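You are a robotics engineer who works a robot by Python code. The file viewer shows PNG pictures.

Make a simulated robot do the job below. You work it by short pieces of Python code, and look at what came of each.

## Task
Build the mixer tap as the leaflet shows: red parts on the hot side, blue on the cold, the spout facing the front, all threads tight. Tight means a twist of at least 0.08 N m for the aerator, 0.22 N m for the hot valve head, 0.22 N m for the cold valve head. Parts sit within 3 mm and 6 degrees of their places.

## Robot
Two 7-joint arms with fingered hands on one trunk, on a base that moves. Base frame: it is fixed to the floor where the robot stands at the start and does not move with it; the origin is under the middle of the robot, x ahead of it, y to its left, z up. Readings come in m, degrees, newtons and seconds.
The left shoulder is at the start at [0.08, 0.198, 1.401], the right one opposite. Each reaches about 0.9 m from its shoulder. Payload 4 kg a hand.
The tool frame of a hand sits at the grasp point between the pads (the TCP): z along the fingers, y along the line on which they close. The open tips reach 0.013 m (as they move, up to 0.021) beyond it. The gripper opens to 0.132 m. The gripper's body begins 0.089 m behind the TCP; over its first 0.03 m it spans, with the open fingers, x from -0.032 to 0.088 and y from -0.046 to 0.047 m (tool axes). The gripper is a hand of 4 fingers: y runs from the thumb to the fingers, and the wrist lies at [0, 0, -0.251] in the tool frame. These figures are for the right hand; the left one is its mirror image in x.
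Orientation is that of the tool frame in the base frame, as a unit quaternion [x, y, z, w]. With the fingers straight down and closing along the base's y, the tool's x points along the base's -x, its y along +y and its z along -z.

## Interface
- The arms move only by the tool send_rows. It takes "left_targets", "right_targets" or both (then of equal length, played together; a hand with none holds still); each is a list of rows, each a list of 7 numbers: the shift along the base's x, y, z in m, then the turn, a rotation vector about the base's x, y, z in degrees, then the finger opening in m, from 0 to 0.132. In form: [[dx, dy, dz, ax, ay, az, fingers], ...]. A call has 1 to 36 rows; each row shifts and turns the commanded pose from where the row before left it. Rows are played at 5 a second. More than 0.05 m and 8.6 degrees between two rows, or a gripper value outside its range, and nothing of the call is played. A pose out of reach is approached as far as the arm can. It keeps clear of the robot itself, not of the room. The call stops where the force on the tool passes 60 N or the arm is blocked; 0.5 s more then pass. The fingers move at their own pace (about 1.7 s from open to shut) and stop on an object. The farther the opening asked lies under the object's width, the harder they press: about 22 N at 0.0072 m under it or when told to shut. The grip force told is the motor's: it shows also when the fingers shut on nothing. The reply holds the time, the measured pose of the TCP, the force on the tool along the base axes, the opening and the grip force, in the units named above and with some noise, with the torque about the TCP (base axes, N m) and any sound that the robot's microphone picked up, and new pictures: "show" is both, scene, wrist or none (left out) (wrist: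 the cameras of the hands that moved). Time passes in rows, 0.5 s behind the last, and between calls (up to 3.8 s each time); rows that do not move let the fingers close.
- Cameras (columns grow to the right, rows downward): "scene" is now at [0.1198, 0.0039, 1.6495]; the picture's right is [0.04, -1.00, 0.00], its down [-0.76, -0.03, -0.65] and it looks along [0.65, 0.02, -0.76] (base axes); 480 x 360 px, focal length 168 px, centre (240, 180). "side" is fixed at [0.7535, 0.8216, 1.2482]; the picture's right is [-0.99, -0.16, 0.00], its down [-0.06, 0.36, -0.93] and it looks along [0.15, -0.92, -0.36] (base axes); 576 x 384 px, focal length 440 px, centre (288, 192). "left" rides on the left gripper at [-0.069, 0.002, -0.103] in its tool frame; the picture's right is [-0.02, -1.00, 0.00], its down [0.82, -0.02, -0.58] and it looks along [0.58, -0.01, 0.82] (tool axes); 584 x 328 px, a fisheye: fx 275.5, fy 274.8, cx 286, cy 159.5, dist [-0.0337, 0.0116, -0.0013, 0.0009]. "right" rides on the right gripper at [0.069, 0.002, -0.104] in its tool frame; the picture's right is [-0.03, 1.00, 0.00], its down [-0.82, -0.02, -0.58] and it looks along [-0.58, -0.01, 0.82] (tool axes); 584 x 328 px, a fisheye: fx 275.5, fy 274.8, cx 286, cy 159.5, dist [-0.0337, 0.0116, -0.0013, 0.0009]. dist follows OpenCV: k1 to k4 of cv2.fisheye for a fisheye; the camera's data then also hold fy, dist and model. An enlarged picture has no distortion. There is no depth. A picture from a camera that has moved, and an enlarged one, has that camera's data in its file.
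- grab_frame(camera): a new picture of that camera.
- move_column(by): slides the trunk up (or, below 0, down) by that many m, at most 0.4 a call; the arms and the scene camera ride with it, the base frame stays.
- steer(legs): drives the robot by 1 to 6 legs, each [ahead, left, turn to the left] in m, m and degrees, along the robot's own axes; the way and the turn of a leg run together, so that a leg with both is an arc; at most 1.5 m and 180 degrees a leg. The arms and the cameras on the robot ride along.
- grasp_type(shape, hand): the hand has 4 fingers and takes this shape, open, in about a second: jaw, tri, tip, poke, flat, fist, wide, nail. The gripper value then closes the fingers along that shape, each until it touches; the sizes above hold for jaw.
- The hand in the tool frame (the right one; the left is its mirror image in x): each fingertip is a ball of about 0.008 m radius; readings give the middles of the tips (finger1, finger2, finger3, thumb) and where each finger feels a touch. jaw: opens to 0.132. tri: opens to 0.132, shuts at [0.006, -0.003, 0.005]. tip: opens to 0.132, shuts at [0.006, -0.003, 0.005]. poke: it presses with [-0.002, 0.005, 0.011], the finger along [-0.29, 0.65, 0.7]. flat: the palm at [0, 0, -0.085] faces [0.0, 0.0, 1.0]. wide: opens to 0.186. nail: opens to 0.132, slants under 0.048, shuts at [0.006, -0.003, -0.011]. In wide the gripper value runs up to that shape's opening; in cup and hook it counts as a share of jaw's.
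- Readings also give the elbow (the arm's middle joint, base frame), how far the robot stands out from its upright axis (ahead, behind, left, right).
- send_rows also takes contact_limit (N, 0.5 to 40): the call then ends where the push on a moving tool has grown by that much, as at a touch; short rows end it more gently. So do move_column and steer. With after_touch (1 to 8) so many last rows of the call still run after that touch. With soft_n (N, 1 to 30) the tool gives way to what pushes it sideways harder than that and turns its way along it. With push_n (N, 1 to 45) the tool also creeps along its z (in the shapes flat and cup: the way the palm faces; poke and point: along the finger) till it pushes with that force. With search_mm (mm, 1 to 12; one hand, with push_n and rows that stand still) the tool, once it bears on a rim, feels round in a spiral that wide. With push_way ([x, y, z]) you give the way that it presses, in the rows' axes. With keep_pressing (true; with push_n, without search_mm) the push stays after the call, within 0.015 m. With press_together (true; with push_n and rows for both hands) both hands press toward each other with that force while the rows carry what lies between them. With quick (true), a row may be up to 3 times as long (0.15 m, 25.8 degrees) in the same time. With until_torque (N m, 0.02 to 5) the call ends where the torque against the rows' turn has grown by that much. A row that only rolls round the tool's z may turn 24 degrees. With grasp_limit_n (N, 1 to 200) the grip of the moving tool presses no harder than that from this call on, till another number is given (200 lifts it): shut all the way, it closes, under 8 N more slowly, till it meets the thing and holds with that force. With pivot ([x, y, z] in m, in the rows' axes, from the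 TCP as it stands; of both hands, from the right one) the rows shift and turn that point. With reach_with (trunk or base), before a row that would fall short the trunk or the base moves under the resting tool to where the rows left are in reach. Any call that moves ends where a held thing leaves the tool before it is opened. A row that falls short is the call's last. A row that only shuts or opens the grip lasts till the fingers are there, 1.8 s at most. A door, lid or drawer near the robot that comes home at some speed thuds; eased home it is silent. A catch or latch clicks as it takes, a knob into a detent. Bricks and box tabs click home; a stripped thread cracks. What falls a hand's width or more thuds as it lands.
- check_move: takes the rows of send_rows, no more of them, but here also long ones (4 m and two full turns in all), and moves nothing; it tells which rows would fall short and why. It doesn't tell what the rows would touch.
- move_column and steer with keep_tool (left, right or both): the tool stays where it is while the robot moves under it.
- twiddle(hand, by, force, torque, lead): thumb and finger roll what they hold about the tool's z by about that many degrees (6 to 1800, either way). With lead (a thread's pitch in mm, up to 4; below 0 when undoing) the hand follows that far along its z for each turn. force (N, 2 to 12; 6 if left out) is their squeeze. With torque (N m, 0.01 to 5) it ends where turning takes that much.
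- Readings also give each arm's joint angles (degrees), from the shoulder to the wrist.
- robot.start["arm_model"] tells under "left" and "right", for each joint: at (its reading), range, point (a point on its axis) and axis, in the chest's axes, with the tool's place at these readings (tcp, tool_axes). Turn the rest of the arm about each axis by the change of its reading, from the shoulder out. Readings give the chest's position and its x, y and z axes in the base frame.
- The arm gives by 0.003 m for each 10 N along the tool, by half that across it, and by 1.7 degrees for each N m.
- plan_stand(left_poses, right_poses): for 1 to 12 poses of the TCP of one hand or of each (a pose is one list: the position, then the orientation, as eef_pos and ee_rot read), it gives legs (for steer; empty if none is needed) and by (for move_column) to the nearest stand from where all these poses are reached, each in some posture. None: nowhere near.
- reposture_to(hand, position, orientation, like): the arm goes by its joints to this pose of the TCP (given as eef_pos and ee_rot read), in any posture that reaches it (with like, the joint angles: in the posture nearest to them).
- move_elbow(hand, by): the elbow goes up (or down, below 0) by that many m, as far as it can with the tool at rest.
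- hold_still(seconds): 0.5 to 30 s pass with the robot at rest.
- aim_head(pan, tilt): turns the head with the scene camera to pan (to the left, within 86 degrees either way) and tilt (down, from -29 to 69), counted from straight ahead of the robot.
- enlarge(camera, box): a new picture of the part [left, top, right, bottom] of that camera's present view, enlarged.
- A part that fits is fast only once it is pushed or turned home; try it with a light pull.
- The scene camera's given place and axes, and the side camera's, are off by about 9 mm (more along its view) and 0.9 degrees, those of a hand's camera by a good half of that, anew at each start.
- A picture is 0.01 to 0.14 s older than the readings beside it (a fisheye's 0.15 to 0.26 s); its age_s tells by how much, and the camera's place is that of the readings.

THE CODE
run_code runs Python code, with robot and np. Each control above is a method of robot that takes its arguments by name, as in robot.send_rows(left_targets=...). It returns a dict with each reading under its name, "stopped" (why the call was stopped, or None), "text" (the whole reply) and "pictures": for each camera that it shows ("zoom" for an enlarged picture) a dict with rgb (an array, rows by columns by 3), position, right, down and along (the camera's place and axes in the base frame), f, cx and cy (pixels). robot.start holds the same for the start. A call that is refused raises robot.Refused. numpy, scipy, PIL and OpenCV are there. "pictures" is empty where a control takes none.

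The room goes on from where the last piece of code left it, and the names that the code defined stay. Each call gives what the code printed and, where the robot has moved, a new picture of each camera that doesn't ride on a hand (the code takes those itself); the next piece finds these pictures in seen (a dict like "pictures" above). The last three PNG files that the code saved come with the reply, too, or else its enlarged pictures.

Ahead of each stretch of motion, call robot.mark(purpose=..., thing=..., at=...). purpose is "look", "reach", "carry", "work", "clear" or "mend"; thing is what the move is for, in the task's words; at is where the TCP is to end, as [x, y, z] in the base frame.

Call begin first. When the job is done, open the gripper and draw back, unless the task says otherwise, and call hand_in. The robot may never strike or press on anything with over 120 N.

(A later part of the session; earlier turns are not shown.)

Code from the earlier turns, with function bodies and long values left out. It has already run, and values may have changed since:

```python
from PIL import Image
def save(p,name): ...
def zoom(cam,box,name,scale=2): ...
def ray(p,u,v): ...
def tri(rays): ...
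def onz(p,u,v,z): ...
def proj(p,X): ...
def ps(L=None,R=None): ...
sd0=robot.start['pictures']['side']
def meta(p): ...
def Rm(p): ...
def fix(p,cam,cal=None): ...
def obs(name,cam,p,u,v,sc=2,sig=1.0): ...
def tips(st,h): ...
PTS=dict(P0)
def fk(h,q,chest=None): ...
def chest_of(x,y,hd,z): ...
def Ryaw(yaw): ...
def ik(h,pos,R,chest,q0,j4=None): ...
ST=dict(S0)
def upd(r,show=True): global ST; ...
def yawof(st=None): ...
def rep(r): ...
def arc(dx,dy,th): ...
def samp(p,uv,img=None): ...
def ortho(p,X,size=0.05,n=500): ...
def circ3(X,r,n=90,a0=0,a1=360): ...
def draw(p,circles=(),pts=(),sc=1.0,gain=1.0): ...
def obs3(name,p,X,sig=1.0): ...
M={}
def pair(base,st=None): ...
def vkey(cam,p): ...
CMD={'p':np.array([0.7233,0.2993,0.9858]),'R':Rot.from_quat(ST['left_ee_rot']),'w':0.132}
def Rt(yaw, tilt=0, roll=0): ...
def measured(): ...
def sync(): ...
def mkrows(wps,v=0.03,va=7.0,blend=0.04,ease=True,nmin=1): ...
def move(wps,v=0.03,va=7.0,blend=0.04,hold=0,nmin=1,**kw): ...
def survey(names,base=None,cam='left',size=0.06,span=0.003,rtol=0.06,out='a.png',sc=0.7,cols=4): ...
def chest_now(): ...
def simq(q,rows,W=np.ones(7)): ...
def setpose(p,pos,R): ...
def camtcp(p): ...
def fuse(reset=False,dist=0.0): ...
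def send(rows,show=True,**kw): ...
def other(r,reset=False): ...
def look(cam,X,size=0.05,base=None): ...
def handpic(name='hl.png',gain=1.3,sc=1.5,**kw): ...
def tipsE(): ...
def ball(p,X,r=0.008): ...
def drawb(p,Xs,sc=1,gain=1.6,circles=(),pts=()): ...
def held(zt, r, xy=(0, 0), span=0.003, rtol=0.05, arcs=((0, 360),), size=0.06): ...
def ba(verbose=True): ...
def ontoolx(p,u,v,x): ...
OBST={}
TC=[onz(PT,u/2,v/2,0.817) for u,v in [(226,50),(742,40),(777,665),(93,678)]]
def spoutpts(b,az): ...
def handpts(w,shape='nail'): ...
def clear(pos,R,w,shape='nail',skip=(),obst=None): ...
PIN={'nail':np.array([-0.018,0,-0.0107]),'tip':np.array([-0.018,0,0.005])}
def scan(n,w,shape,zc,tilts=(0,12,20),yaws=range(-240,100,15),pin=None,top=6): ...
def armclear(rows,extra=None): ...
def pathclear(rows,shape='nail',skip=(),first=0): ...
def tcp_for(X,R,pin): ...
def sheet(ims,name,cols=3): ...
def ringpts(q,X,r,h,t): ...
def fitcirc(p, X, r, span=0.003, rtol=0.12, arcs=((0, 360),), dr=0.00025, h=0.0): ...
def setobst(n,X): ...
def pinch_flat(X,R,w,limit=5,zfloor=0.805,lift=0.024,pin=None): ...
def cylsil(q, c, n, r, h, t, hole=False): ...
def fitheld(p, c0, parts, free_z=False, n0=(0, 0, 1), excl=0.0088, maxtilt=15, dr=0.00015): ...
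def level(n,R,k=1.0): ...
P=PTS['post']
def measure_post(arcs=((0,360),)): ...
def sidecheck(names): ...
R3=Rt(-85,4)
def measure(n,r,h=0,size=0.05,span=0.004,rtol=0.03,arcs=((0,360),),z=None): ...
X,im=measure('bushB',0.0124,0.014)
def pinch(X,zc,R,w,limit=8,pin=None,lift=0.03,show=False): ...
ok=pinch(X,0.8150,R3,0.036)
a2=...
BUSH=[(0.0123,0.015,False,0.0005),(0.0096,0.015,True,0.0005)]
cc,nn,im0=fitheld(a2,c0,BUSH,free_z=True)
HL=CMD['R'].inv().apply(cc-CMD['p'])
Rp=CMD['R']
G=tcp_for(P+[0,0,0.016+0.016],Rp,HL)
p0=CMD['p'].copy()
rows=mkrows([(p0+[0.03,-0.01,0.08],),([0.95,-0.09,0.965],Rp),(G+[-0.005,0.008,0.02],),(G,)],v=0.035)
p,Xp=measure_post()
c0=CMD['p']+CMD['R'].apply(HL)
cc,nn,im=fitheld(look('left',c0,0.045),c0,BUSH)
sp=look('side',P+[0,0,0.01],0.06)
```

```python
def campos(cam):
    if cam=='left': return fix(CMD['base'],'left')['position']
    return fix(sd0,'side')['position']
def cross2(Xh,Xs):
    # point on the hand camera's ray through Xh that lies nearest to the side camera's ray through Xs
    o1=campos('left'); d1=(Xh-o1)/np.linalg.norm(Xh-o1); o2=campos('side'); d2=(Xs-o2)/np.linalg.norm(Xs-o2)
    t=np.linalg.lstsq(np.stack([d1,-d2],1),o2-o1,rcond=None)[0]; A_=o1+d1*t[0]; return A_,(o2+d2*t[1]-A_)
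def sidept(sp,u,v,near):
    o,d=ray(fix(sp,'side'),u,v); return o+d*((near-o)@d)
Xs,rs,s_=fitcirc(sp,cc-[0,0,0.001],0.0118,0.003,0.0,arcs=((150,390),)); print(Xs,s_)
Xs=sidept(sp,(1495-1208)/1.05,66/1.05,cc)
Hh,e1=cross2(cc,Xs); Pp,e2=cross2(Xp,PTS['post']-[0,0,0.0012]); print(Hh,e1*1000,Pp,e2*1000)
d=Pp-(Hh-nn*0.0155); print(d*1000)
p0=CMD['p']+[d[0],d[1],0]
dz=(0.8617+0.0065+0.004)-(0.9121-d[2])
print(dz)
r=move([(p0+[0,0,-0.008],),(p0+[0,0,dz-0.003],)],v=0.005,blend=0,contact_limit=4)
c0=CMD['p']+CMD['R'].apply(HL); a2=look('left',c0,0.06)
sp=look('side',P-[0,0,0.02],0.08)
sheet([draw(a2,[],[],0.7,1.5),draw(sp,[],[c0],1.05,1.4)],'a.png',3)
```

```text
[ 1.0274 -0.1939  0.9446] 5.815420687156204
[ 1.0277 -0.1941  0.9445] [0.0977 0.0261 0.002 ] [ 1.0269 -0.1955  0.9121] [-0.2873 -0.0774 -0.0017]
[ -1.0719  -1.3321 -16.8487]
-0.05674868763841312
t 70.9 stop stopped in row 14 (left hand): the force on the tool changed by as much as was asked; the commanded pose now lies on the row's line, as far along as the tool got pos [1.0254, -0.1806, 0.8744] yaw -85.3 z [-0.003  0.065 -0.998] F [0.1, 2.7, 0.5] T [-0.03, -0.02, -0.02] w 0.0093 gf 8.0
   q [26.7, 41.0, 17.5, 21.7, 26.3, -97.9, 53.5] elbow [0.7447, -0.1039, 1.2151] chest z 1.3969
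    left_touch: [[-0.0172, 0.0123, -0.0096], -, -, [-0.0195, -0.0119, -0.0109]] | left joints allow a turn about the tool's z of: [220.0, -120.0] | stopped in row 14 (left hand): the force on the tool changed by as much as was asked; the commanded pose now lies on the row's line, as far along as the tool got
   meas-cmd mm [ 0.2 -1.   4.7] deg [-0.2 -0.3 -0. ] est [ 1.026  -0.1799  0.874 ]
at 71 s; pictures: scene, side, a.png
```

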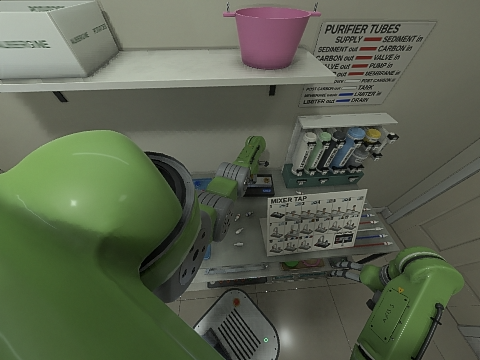

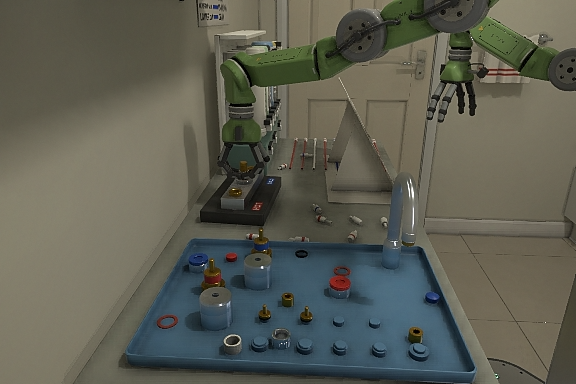

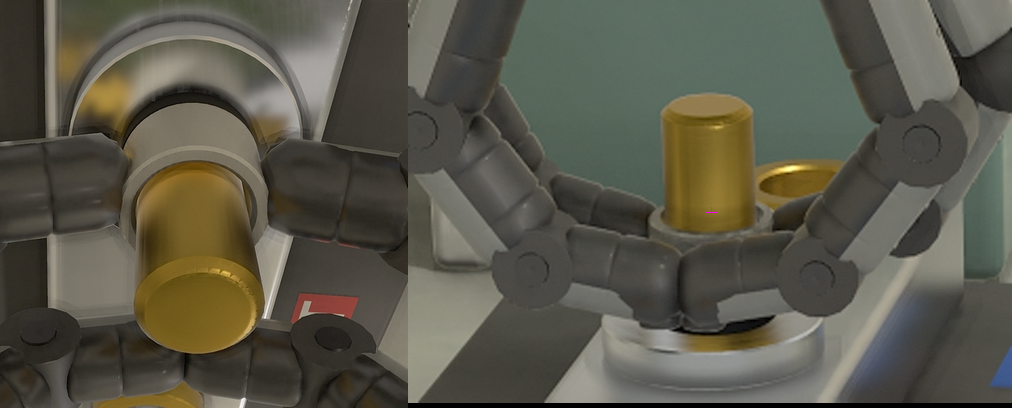

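```python
robot.mark(purpose='clear',thing='first white bush',at=list(CMD['p']+[0,0,0.06]))
r=send([[0,0,0,0,0,0,0.035]],show=False)
scan('oringA',0.033,'nail',0.8138,tilts=(0,6,12),yaws=range(-100,-70,4))
R4=Rt(-84,6); G=tcp_for([*PTS['oringA'][:2],0.8138],R4,PIN['nail'])
print(clear(G,R4,0.033,skip=('oringA',))[:4])
robot.mark(purpose='reach',thing='second O-ring',at=list(G))
p0=CMD['p'].copy()
rows=mkrows([(p0+[0,0,0.055],None,0.035),(p0+[-0.005,0.005,0.075],),([0.96,-0.10,0.955],R4),(G+[0.0,-0.015,0.10],R4),(G+[0,0,0.035],R4)],v=0.035,blend=0.02)
armclear(rows); pathclear(rows,first=4)
r=send(rows)
X,im=measure('oringA',0.01255,0.003,size=0.04,rtol=0,z=0.8093)
sheet([im,handpic(None,sc=1.1),draw(look('side',P-[0,0,0.03],0.08),[],[],1.0,1.4)],'a.png')
```

```text
oringA tilt 0 -100:-5 -96:-3 -92:-0 -88:3 -84:5 -80:4 -76:2 -72:-1
oringA tilt 6 -100:-3 -96:-1 -92:0 -88:3 -84:6 -80:4 -76:1 -72:-2
oringA tilt 12 -100:-4 -96:-1 -92:1 -88:3 -84:6 -80:3 -76:-0 -72:-2
[(np.float64(0.00595138945787882), 'headB'), (np.float64(0.006874825201131399), 'wall'), (np.float64(0.0203811408040962), 'fibB'), (np.float64(0.03909947314349671), 'shroudB')]
arm clear spout 0.063 leaflet 0.104 q end [  54.  -23.   54.   62.   31. -112.   33.]
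hand clear 0.015 ('headB', 13) rows 14
t 76.4 stop None pos [0.8459, 0.0695, 0.8409] yaw -84.1 z [-0.011  0.104 -0.995] F [0.7, 0.2, -0.2] T [0.02, 0.0, 0.02] w 0.0352 gf 0.1
   q [54.5, -22.0, 55.8, 57.6, 30.0, -110.9, 32.4] elbow [0.5443, -0.0052, 1.1213] chest z 1.396
    left joints allow a turn about the tool's z of: [210.0, -140.0]
   meas-cmd mm [0.2 1.5 0.8] deg [-0.  0.  0.] est [0.8459 0.0693 0.8405]
oringA [0.8489 0.0495 0.8093] [1.1 0.1 0.9] r 0.0126 s 4.2
at 76 s; pictures: scene, side, a.png
```

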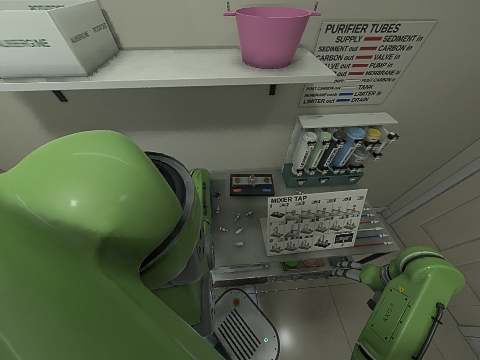

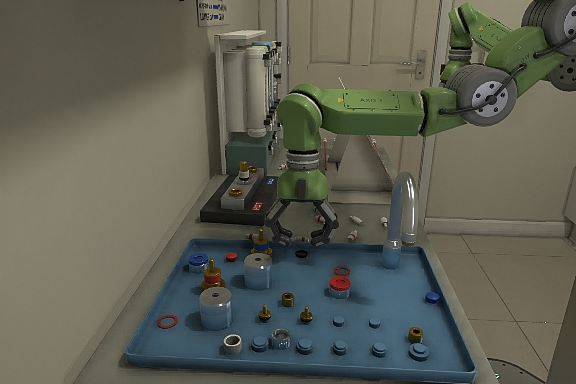

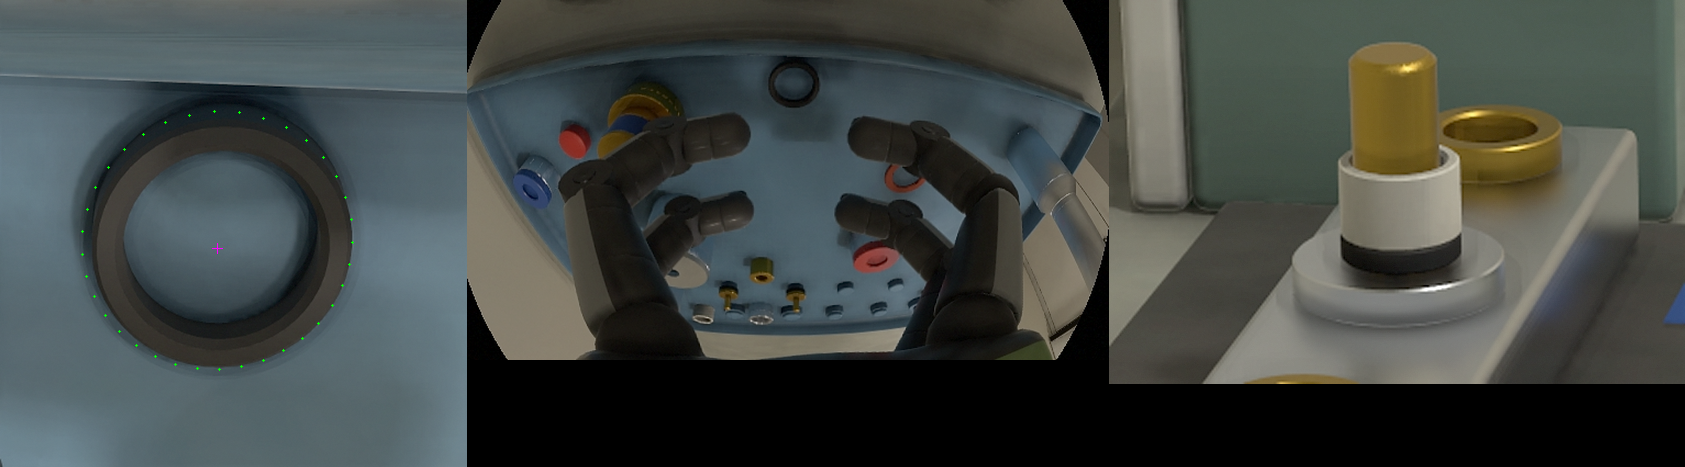

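```python
p=M['oringA'][0]
Xa,ra,sa=fitcirc(p,X,0.0122,0.0015,0.03,h=0.003,dr=0.00012); Xb,rb,sb=fitcirc(p,X,0.0094,0.0015,0.05,h=-0.003,dr=0.00012); print(Xa,ra,sa,Xb,rb,sb)
X=(Xa+Xb)/2
def pinch_flat(X,R,w,limit=5,zfloor=0.805,pin=None):
    pin=PIN['nail'] if pin is None else pin
    G=tcp_for([X[0],X[1],zfloor+0.0088],R,pin)
    if CMD['p'][2]-G[2]>0.02: move([(G+[0,0,0.010],R,w)],v=0.012,show=False)
    r=move([(G+[0,0,-0.004],R,w)],v=0.004,contact_limit=2.5)
    if CMD['p'][2]-G[2]>0.005: print('stopped high'); return False
    r=send([[0,0,0,0,0,0,0.0]]*3,grasp_limit_n=limit,push_n=3,push_way=[0,0,-1]); print(ST['left_fingertips'])
    return True
if pinch_flat(X,R4,0.035):
    robot.mark(purpose='carry',thing='second O-ring onto the post',at=[1.027,-0.18,0.907])
    r=send([[0,0,0,0,0,0,0.0]]*2+[[0,0,0.004,0,0,0,0.0],[0,0,0.008,0,0,0,0.0],[0,0,0.008,0,0,0,0.0],[0,0,0.006,0,0,0,0.0]])
    ORING=[(0.0125,0.003,False,0),(0.0096,0.003,True,0)]
    c0=CMD['p']+CMD['R'].apply([-0.0178,0,-0.0058]); a2=look('left',c0,0.04); cc,nn,im=fitheld(a2,c0,ORING)
    im.save('a.png')
```

```text
[0.8484 0.0496 0.8093] 0.01214382233061283 4.622135737724843 [0.8485 0.0494 0.8093] 0.009137676782585043 3.836626264524228
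t 79.3 stop stopped in row 5 (left hand): the force on the tool changed by as much as was asked; the commanded pose now lies on the row's line, as far along as the tool got pos [0.8454, 0.0672, 0.8035] yaw -84.1 z [-0.01   0.106 -0.994] F [0.1, 0.2, 0.4] T [0.0, -0.01, 0.02] w 0.0349 gf 0.0
   q [54.3, -18.7, 50.1, 54.6, 26.2, -103.2, 29.5] elbow [0.5482, -0.0107, 1.1109] chest z 1.3959
    left_touch: [[-0.0228, 0.0207, -0.0029], -, -, -] | left joints allow a turn about the tool's z of: [200.0, -140.0] | stopped in row 5 (left hand): the force on the tool changed by as much as was asked; the commanded pose now lies on the row's line, as far along as the tool got
   meas-cmd mm [-0.3 -0.8  2.7] deg [ 0.1 -0.   0. ] est [0.8461 0.0676 0.8037]
t 81.3 stop None pos [0.845, 0.0678, 0.8041] yaw -84.1 z [-0.011  0.104 -0.995] F [-1.2, 0.4, 3.9] T [-0.09, 0.02, -0.01] w 0.0095 gf 4.6
   q [54.3, -18.8, 50.1, 54.6, 26.3, -103.2, 29.4] elbow [0.5482, -0.0107, 1.1109] chest z 1.395
    left_mean force: [0.12, 0.3, 2.8] | left_touch: [[-0.019, 0.0124, -0.006], -, -, [-0.0191, -0.0123, -0.0075]] | left joints allow a turn about the tool's z of: [200.0, -140.0]
   meas-cmd mm [-1.  -0.1 -0.1] deg [-0.1  0.   0.1] est [0.8451 0.0675 0.8036]
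[[-0.0181, 0.0169, -0.0112], [0.0184, 0.0071, -0.0117], [0.0177, -0.0063, -0.011], [-0.0183, -0.0172, -0.0117]]
t 83.2 stop None pos [0.8465, 0.0678, 0.8276] yaw -84.1 z [-0.01   0.106 -0.994] F [0.3, -0.2, 0.5] T [0.01, -0.02, 0.01] w 0.008 gf 5.1
   q [54.3, -21.0, 54.0, 56.3, 28.4, -107.9, 31.3] elbow [0.547, -0.0073, 1.1194] chest z 1.3959
    left_touch: [[-0.0212, 0.012, -0.0037], -, -, [-0.0186, -0.0124, -0.0056]] | left joints allow a turn about the tool's z of: [200.0, -140.0]
   meas-cmd mm [ 1.4  0.7 -2.4] deg [ 0.1 -0.1 -0. ] est [0.8459 0.0679 0.8284]
held c(tool mm) [-17.93  -0.26  -5.81] axis tilt [-0.7  2. ] score 5.3
at 83 s; pictures: scene, side, a.png
```

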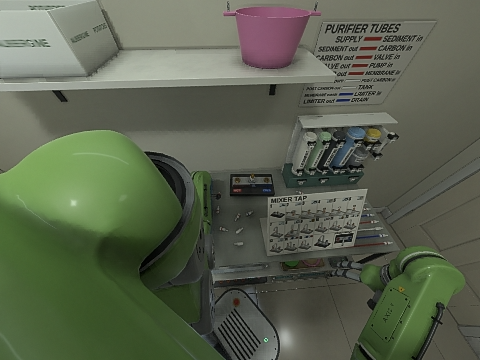

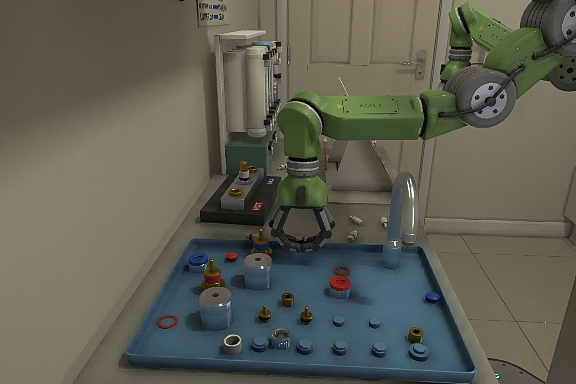

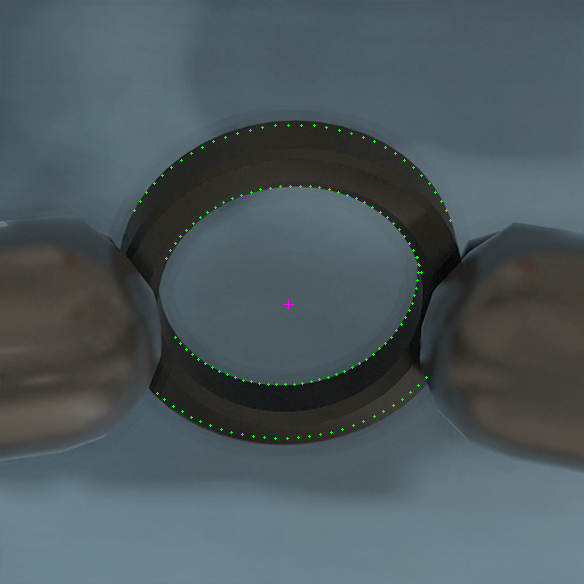

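```python
del OBST['oringA']
cc,nn,im=fitheld(a2,CMD['p']+CMD['R'].apply([-0.0185,0,-0.007]),[(0.0125,0.0033,False,0),(0.0095,0.0033,True,0)],free_z=True)
HL=CMD['R'].inv().apply(cc-CMD['p'])
Rp=CMD['R']; G=tcp_for(P+[0,0,0.020],Rp,HL); p0=CMD['p'].copy()
rows=mkrows([(p0+[0.0,-0.012,0.085],),([0.96,-0.10,0.962],Rp),(G+[-0.005,0.008,0.02],),(G,)],v=0.035)
armclear(rows); pathclear(rows)
r=send(rows)
p,Xp=measure_post()
ORING=[(0.0125,0.0033,False,0),(0.0095,0.0033,True,0)]
c0=CMD['p']+CMD['R'].apply(HL); cc,nn,im=fitheld(look('left',c0,0.04),c0,ORING)
Pp,e2=cross2(Xp,PTS['post']-[0,0,0.0012]); print('post-held mm',(Xp-cc)*1000,(Pp-cc)*1000)
sp=look('side',P+[0,0,0.01],0.06)
sheet([draw(p,[(Xp,0.009)],[Xp],0.75,1.5),im.resize((440,440)),draw(sp,[(cc-[0,0,0.0035],0.0123)],[cc,Xp],1.15,1.4)],'a.png',3)
```

```text
held c(tool mm) [-18.25  -0.24  -6.72] axis tilt [-0.4  0.8] score 7.0
arm clear spout 0.063 leaflet 0.116 q end [  26.   35.   33.   21.   30. -111.   61.]
hand clear 0.028 ('headB', 0) rows 13
t 86.3 stop None pos [1.0248, -0.1774, 0.9266] yaw -84.0 z [-0.013  0.105 -0.994] F [0.1, 0.2, -0.2] T [0.02, -0.02, 0.0] w 0.0079 gf 5.6
   q [26.0, 36.0, 32.6, 18.9, 29.8, -109.6, 60.5] elbow [0.7367, -0.1047, 1.2282] chest z 1.3914
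    left_touch: [[-0.0206, 0.0123, -0.0029], -, -, [-0.0185, -0.0115, -0.0042]] | left joints allow a turn about the tool's z of: [230.0, -110.0]
   meas-cmd mm [ 0.5 -0.7 -2.1] deg [0.  0.2 0. ] est [ 1.0252 -0.1774  0.9271]
post [ 1.0274 -0.1958  0.9121] s 3.8
held c(tool mm) [-18.46  -0.2   -6.74] axis tilt [-1.1  1.3] score 8.0
post-held mm [  0.4468   0.6435 -19.813 ] [  0.4406   0.6697 -19.8629]
at 86 s; pictures: scene, side, a.png
```

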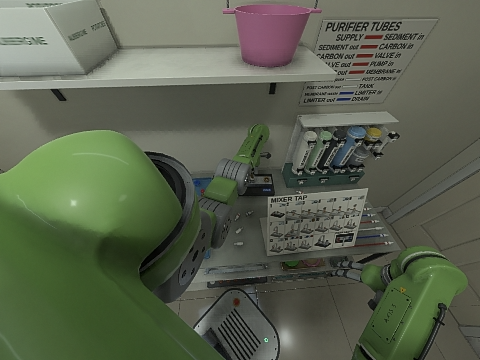

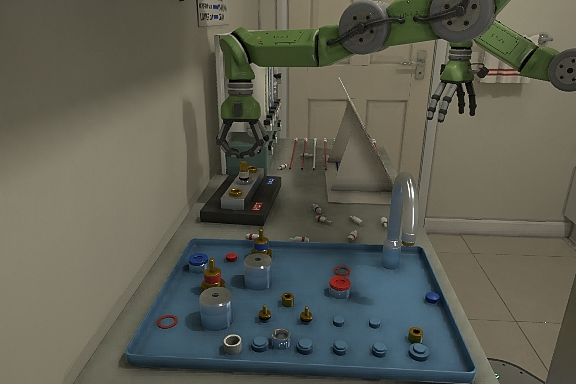

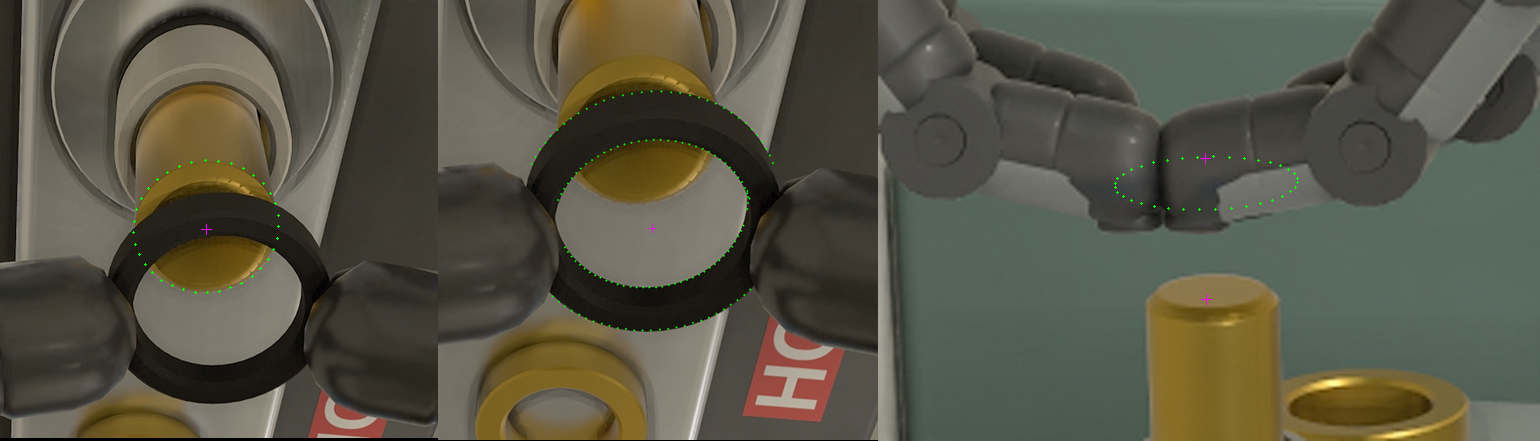

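```python
d=Pp-cc; p0=CMD['p']+[d[0],d[1],0]
r=move([(p0+[0,0,-0.008],),(p0+[0,0,d[2]-0.0012],)],v=0.004,blend=0,contact_limit=3.5)
c0=CMD['p']+CMD['R'].apply(HL); a2=look('left',c0,0.045)
draw(a2,[],[],0.7,1.5).save('a.png')
```

```text
t 88.1 stop stopped in row 7 (left hand): the force on the tool changed by as much as was asked; the commanded pose now lies on the row's line, as far along as the tool got pos [1.0259, -0.1755, 0.9106] yaw -84.2 z [-0.011  0.104 -0.995] F [0.3, -0.2, 1.0] T [-0.02, 0.02, -0.01] w 0.0081 gf 4.5
   q [26.2, 37.3, 29.4, 18.7, 28.3, -106.5, 58.8] elbow [0.7409, -0.1023, 1.2273] chest z 1.3914
    left_touch: [[-0.02, 0.0113, -0.0029], -, -, [-0.0193, -0.0133, -0.0042]] | left joints allow a turn about the tool's z of: [230.0, -110.0] | stopped in row 7 (left hand): the force on the tool changed by as much as was asked; the commanded pose now lies on the row's line, as far along as the tool got
   meas-cmd mm [0.8 1.2 5.3] deg [-0.1 -0.  -0.2] est [ 1.0264 -0.1755  0.9114]
at 88 s; pictures: scene, side, a.png
```

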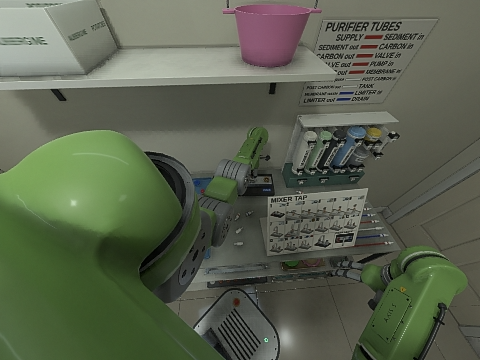

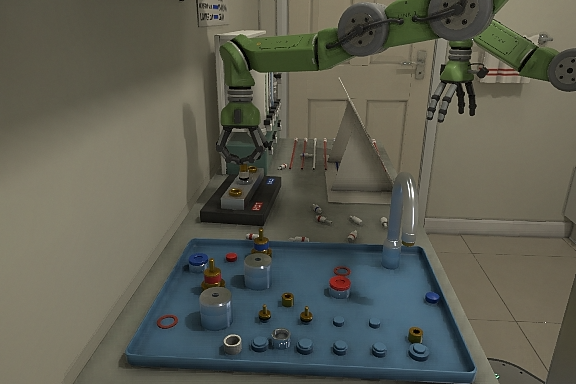

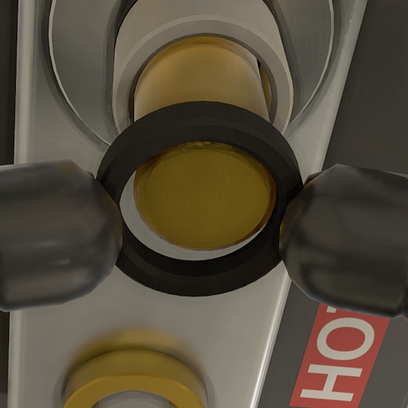

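```python
cc,nn,im=fitheld(a2,c0,ORING[:1],maxtilt=8)
Xt,rt,s_=fitcirc(a2,[cc[0],cc[1],cc[2]-0.0035-0.0012],0.009,0.002,0.0,arcs=((10,170),),dr=0.00012); print(Xt,rt,s_,(Xt-cc)*1000)
sheet([draw(a2,[(Xt,rt)],[Xt],0.8,1.5),im.resize((467,467))],'a.png',2)
```

```text
held c(tool mm) [-18.44  -0.26  -6.74] axis tilt [-0.5  1.3] score 8.6
[ 1.0281 -0.1934  0.9114] 0.009 7.601637303828917 [ 0.058   1.1414 -4.7   ]
at 88 s; pictures: a.png
```

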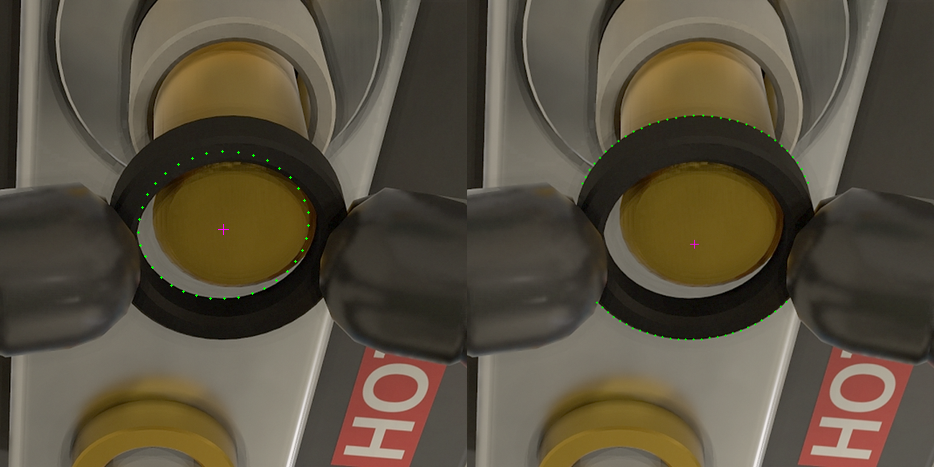

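```python
p0=CMD['p']+[-0.001,-0.0004,0]
r=move([(p0+[0,0,0.0002],),(p0+[0,0,-0.006],)],v=0.0015,blend=0,contact_limit=3.5)
c0=CMD['p']+CMD['R'].apply(HL); a2=look('left',c0,0.045)
draw(a2,[],[],0.6,1.5).save('a.png')
```

```text
t 90.3 stop None pos [1.0255, -0.1775, 0.9046] yaw -84.2 z [-0.01   0.106 -0.994] F [-0.6, -0.3, -0.7] T [0.03, -0.01, -0.02] w 0.008 gf 5.5
   q [26.2, 37.8, 28.1, 18.6, 27.6, -105.2, 58.4] elbow [0.7411, -0.1059, 1.2227] chest z 1.3914
    left_touch: [[-0.0204, 0.0119, -0.003], -, -, [-0.0192, -0.0113, -0.0032]] | left joints allow a turn about the tool's z of: [230.0, -110.0]
   meas-cmd mm [ 0.6 -1.2 -0. ] deg [ 0.1 -0.1  0.1] est [ 1.0257 -0.1766  0.9053]
at 90 s; pictures: scene, side, a.png
```

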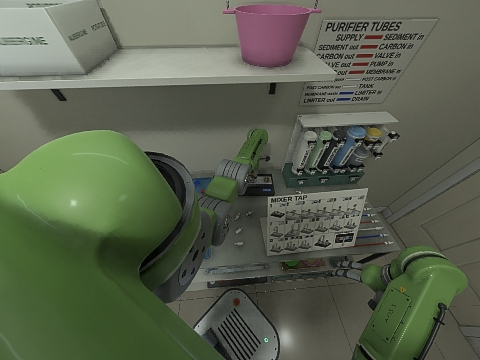

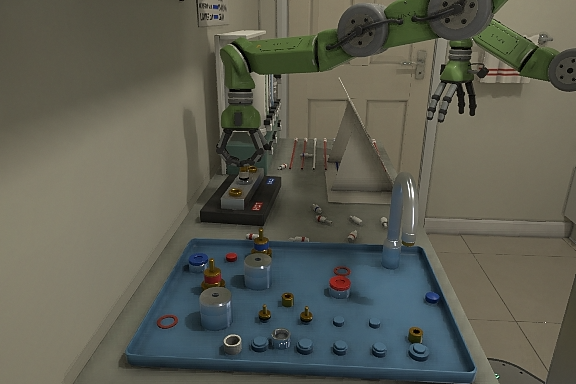

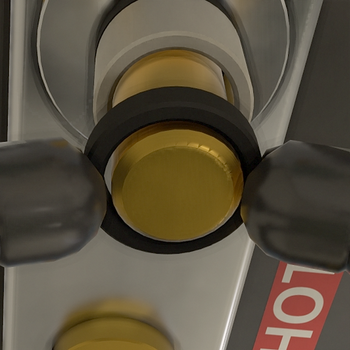

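```python
robot.mark(purpose='clear',thing='second O-ring',at=list(CMD['p']+[0,0,0.04]))
r=send([[0,0,0,0,0,0,0.036]],show=False,grasp_limit_n=200)
r=move([(CMD['p']+[-0.003,0.005,0.045],None,0.036)],v=0.025,show=False)
for z in (0.816,0.818):
    print(z); scan('bushA',0.033,'nail',z,tilts=(12,20,28),yaws=range(-60,50,8)); scan('bushA',0.033,'tip',z,tilts=(0,12,20),yaws=range(-60,50,8))
sp=look('side',[0.90,0.32,0.815],0.14)
circ=[((o[0],o[1],o[3]),o[2]) for n in ('bushA','aer','stub0','stub1','shroudA','jumpA','fibA') for o in OBST[n]]
sheet([draw(look('side',P-[0,0,0.03],0.08),[],[],0.9,1.4),draw(sp,circ,[o[:2]+(0.817,) for o in OBST['wall'][360::6]],1.6,1.3)],'a.png')
```

```text
0.816
bushA tilt 12 -60:-6 -52:-5 -44:-3 -36:-2 -28:-2 -20:-2 -12:-3 -4:-4 4:-5 12:-10 20:-13 28:-14 36:-13 44:-10
bushA tilt 20 -60:-6 -52:-5 -44:-3 -36:1 -28:-0 -20:-3 -12:-3 -4:-4 4:-9 12:-13 20:-15 28:-14 36:-12 44:-8
bushA tilt 28 -60:-6 -52:-5 -44:-2 -36:2 -28:-0 -20:-3 -12:-4 -4:-8 4:-12 12:-16 20:-16 28:-14 36:-11 44:-8
bushA tilt 0 -60:-10 -52:-9 -44:-10 -36:-8 -28:-8 -20:-8 -12:-8 -4:-8 4:-5 12:0 20:2 28:-3 36:-8 44:-8
bushA tilt 12 -60:-6 -52:-4 -44:-2 -36:-2 -28:-2 -20:-1 -12:-0 -4:-0 4:0 12:-0 20:-2 28:-1 36:-0 44:-0
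bushA tilt 20 -60:-6 -52:-4 -44:-1 -36:2 -28:3 -20:3 -12:4 -4:0 4:-3 12:-4 20:-3 28:-1 36:2 44:4
0.818
bushA tilt 12 -60:-5 -52:-4 -44:-2 -36:-0 -28:-0 -20:-0 -12:-1 -4:-2 4:-4 12:-10 20:-13 28:-14 36:-13 44:-10
bushA tilt 20 -60:-5 -52:-4 -44:-1 -36:2 -28:1 -20:-1 -12:-1 -4:-2 4:-7 12:-11 20:-15 28:-14 36:-12 44:-8
bushA tilt 28 -60:-5 -52:-4 -44:-1 -36:2 -28:1 -20:-1 -12:-2 -4:-8 4:-12 12:-14 20:-16 28:-14 36:-11 44:-8
bushA tilt 0 -60:-8 -52:-8 -44:-8 -36:-8 -28:-7 -20:-6 -12:-6 -4:-6 4:-4 12:0 20:2 28:-3 36:-6 44:-6
bushA tilt 12 -60:-5 -52:-4 -44:-1 -36:-0 -28:-0 -20:1 -12:2 -4:2 4:2 12:1 20:-0 28:0 36:2 44:2
bushA tilt 20 -60:-5 -52:-4 -44:-1 -36:2 -28:5 -20:5 -12:6 -4:1 4:-2 12:-3 20:-2 28:-0 36:3 44:6
at 93 s; pictures: scene, side, a.png
```

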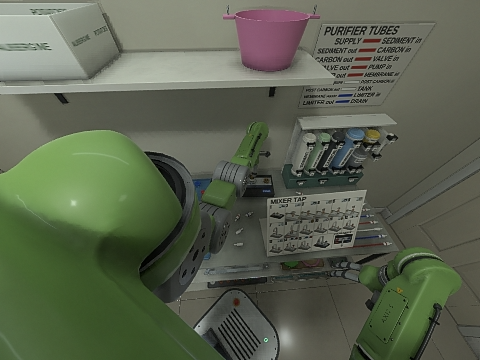

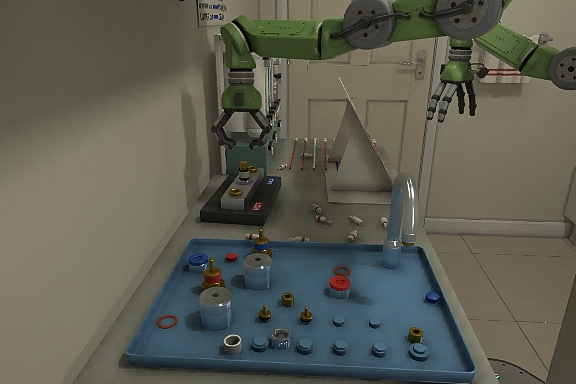

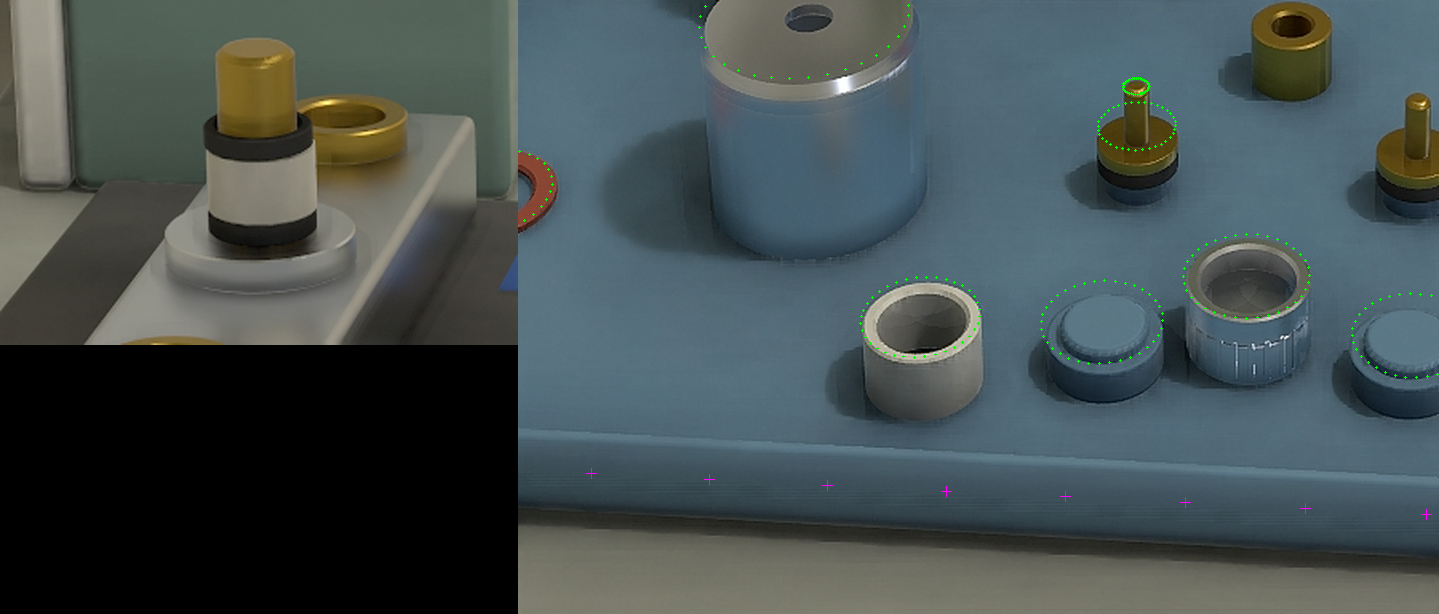

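```python
SP=fix(sp,'side')
A_=onz(SP,(600-518)/1.6,437/1.6,0.818); B_=onz(SP,(1400-518)/1.6,475/1.6,0.818); print(A_,B_)
dv=(A_-B_)/np.linalg.norm(A_-B_)
TC[0]=A_+dv*(1.053-A_[0]); TC[3]=A_+dv*(0.586-A_[0]); print(np.array(TC))
OBST['wall']=[(*(TC[i]+(TC[(i+1)%4]-TC[i])*t)[:2],.002,.818) for i in range(4) for t in np.linspace(0,1,120)]
for n,u,v in (('stub0',1103,320),('stub1',1408,336)):
    X=onz(SP,(u-518)/1.6,v/1.6,0.815); print(n,X,OBST[n]); OBST[n]=[(X[0],X[1],0.009,0.815),(X[0],X[1],0.0125,0.812)]
robot.mark(purpose='reach',thing='second white bush',at=[0.895,0.335,0.812])
other(robot.grasp_type(shape='tip',hand='left')); CMD['w']=0.132
R5=Rt(-15,20); G=tcp_for([*PTS['bushA'][:2],0.8175],R5,PIN['tip'])
rows=mkrows([([0.97,-0.02,0.96],Rt(-65,10),0.036),([0.91,0.25,0.95],R5),(G+[0,0,0.085],R5)],v=0.04)
armclear(rows); pathclear(rows,'tip'); print(robot.check_move(left_targets=rows)['text'])
Image.new('RGB',(8,8)).save('x.png')
```

```text
[0.9648 0.3719 0.818 ] [0.8042 0.3563 0.818 ]
[[1.0526 0.3805 0.818 ]
 [1.0826 0.048  0.817 ]
 [0.6098 0.0063 0.817 ]
 [0.5878 0.3352 0.818 ]]
stub0 [0.8731 0.3181 0.815 ] [(np.float64(0.872957680447446), np.float64(0.3197696129964512), 0.013, 0.816)]
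stub1 [0.808  0.3125 0.815 ] [(np.float64(0.8067672886255695), np.float64(0.31316344693595327), 0.013, 0.816)]
t 94.0 stop None pos [1.0204, -0.1722, 0.9519] yaw -84.2 z [-0.01   0.106 -0.994] F [0.5, -0.5, 0.5] T [0.0, -0.03, 0.0] w 0.1278 gf 0.0
   q [26.4, 32.3, 38.1, 20.0, 31.8, -113.5, 61.8] elbow [0.7312, -0.0977, 1.2366] chest z 1.4028
   meas-cmd mm [-1.2 -0.3  1. ] est [ 1.0218 -0.172   0.951 ]
arm clear spout 0.160 leaflet 0.131 q end [  79.   46.   19.   14.   22. -113.   79.]
hand clear 0.052 ('shroudA', 15) rows 16
every row is in reach
left fingertips at the last pose, as now bent (base frame): [[0.928, 0.402, 0.903], [0.895, 0.411, 0.916], [0.857, 0.269, 0.916], [0.891, 0.261, 0.902]]
at 94 s; pictures: scene, side, x.png
```

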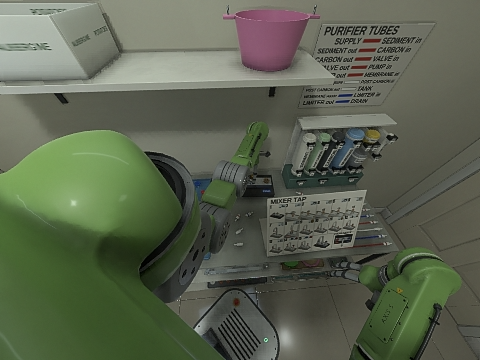

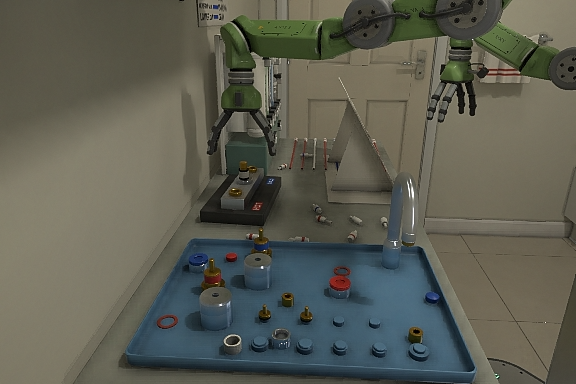

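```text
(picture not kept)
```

```python
rows=mkrows([([0.97,-0.02,0.958],Rt(-65,10),0.036),([0.905,0.27,0.962],R5),(G+[0,0,0.15],R5)],v=0.04)
r=send(rows); print(ST['left_fingertips'])
sp=look('side',CMD['p']+[0,0,0.04],0.2)
Hs=handpts(0.036,'tip'); X=CMD['R'].apply(Hs[:,:3])+CMD['p']
Xm,im=measure('bushA',0.0123,0.015,size=0.06)
sheet([draw(sp,[],list(X[::5]),1.2,1.4),handpic(None,sc=1.2),im],'a.png')
```

```text
t 97.6 stop None pos [0.8929, 0.3351, 0.9784] yaw -14.9 z [-0.328  0.089 -0.941] F [0.1, 0.6, -0.3] T [0.0, 0.01, 0.01] w 0.0353 gf 0.2
   q [79.1, 42.7, 33.9, 10.4, 28.5, -124.4, 83.7] elbow [0.7226, 0.1439, 1.2717] chest z 1.3967
    left joints allow a turn about the tool's z of: [260.0, -90.0]
   meas-cmd mm [-1.   0.   0.5] deg [-0.  -0.1  0.2] est [0.8933 0.3349 0.9788]
[[-0.0172, 0.0266, 0.0056], [0.0179, 0.0255, 0.0049], [0.018, -0.0262, 0.0049], [-0.0182, -0.0255, 0.0051]]
bushA [0.909  0.331  0.8218] [0.2 0.  0. ] r 0.0119 s 4.1
at 98 s; pictures: scene, side, a.png
```

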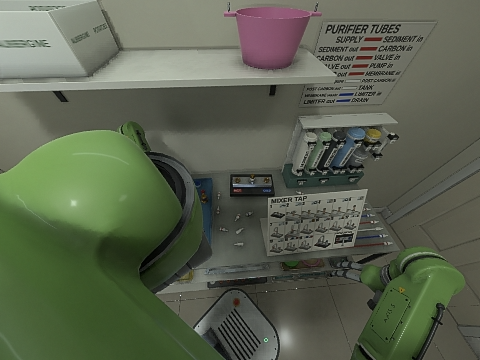

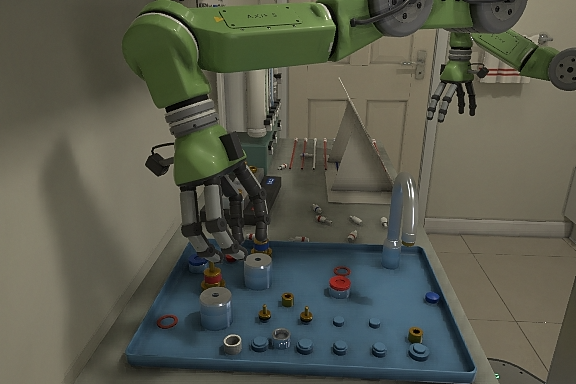

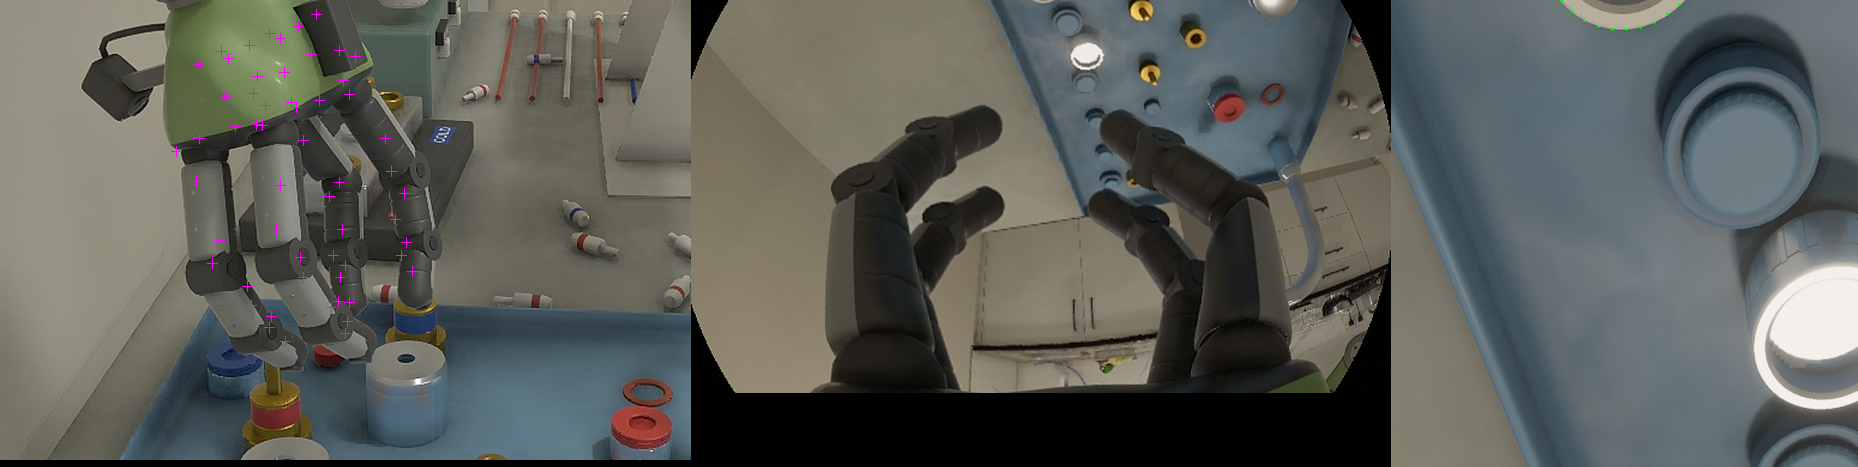

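```python
for n,u,v in [('DIP',922,126),('PIP',857,176),('tDIP',1160,133)]: print(n,ontoolx(CMD['base'],(u-691)/1.2,v/1.2,-0.029))
src_dip={'nail':[0.0215,-0.0083],'tip':[0.0135,-0.0187]}
def handpts(w,shape='nail'):
    y0=w/2+0.008; out=[]
    tip=np.array([y0,-0.0107]) if shape=='nail' else np.array([y0,0.005])
    dip=tip+src_dip[shape]; bs=np.array([0.033,-0.097])
    d=np.linalg.norm(dip-bs); a=np.clip((0.053**2+d*d-0.034**2)/(2*d),0,0.053); h=np.sqrt(max(0,0.053**2-a*a)); u=(dip-bs)/d; pip=bs+u*a+np.array([u[1],-u[0]])*h
    handpts.pip=(dip,pip)
    for sx in(-1,1):
        for sy in(-1,1):
            out.append((sx*.018,sy*tip[0],tip[1],.008))
            for A_,B_,rr,ww in((tip,dip,.0078,.002),(dip,pip,.008,.003),(pip,bs,.009,.003)):
                for t in np.linspace(0.3 if A_ is tip else 0,1,7):
                    P_=A_+(B_-A_)*t
                    for o in(-ww,ww): out.append((sx*.018+o,sy*P_[0],P_[1],rr))
    for x in np.linspace(-.024,.024,5):
        for y in np.linspace(-.039,.039,7):
            for z in(-.095,-.11,-.125): out.append((x,y*(1 if z>-.12 else .8),z,.009))
    for z in np.arange(-.14,-.26,-.015): out.append((0,0,z,.034 if z>-.21 else .047))
    for z in(-.108,-.12,-.13):
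        for y in(-.008,.008): out.append((.043,y,z,.008))
    for x,z in((-.072,-.12),(-.05,-.125)):
        for y in(-.008,.008): out.append((x,y,z,.018 if x<-.06 else .01))
    return np.array(out)
handpts(0.036,'tip');print(handpts.pip); handpts(0.025,'nail');print(handpts.pip)
scan('bushA',0.034,'tip',0.8175,tilts=(14,20),yaws=range(-44,10,4))
for dz in (0,0.02,0.04): print(clear(G+[0,0,dz],R5,0.036,'tip',skip=('bushA',))[:3])
Image.new('RGB',(8,8)).save('x.png')
```

```text
DIP [-0.029   0.0407 -0.0185]
PIP [-0.029   0.0498 -0.0465]
tDIP [-0.029  -0.0316 -0.0198]
(array([ 0.0395, -0.0137]), array([ 0.0488, -0.0464]))
(array([ 0.042, -0.019]), array([ 0.0568, -0.0496]))
bushA tilt 14 -44:1 -40:2 -36:1 -32:1 -28:1 -24:0 -20:0 -16:0 -12:0 -8:-0 -4:-1 0:-1 4:-2 8:-3
bushA tilt 20 -44:1 -40:2 -36:3 -32:4 -28:3 -24:2 -20:1 -16:0 -12:0 -8:-1 -4:-1 0:-3 4:-5 8:-7
[(np.float64(-0.0002709165185188515), 'wall'), (np.float64(0.006519928928524935), 'aer'), (np.float64(0.006812725159724094), 'stub0')]
[(np.float64(0.01349836235396559), 'wall'), (np.float64(0.013976347150457483), 'shroudA'), (np.float64(0.021436403429772384), 'aer')]
[(np.float64(0.022970538281914456), 'shroudA'), (np.float64(0.03252381502156984), 'wall'), (np.float64(0.0400788599802694), 'stub0')]
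at 98 s; pictures: x.png
```

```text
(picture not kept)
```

```python
src_dip['tip']=[0.0115,-0.0205]
def column(by,**kw):
    r=robot.move_column(by=by,**kw)
    if 'keep_tool' not in kw: CMD['p']=CMD['p']+[0,0,by]
    CMD['P']+=0.001**2; return other(r)
column(-0.11)
Xm,im=measure('bushA',0.0123,0.015,size=0.06)
Xa,im2=measure('aer',0.0135,0,size=0.06,rtol=0.06)
sheet([im,im2,handpic(None,sc=1.2)],'a.png')
```

```text
t 99.4 stop None pos [0.892, 0.3346, 0.8702] yaw -14.9 z [-0.328  0.089 -0.941] F [-0.9, 0.1, -0.2] T [0.04, -0.02, 0.0] w 0.0353 gf 0.1
   q [79.1, 42.4, 30.2, 15.8, 29.6, -126.4, 84.6] elbow [0.7201, 0.1443, 1.1502] chest z 1.2917
   meas-cmd mm [-0.6 -0.3  0.9] est [0.8929 0.3347 0.8695]
bushA [0.909  0.3306 0.8218] [ 0.1 -0.4  0. ] r 0.0124 s 7.0
aer [0.842  0.3086 0.8235] [-0.9 -0.5  0. ] r 0.0130 s 6.5
at 99 s; pictures: scene, side, a.png
```

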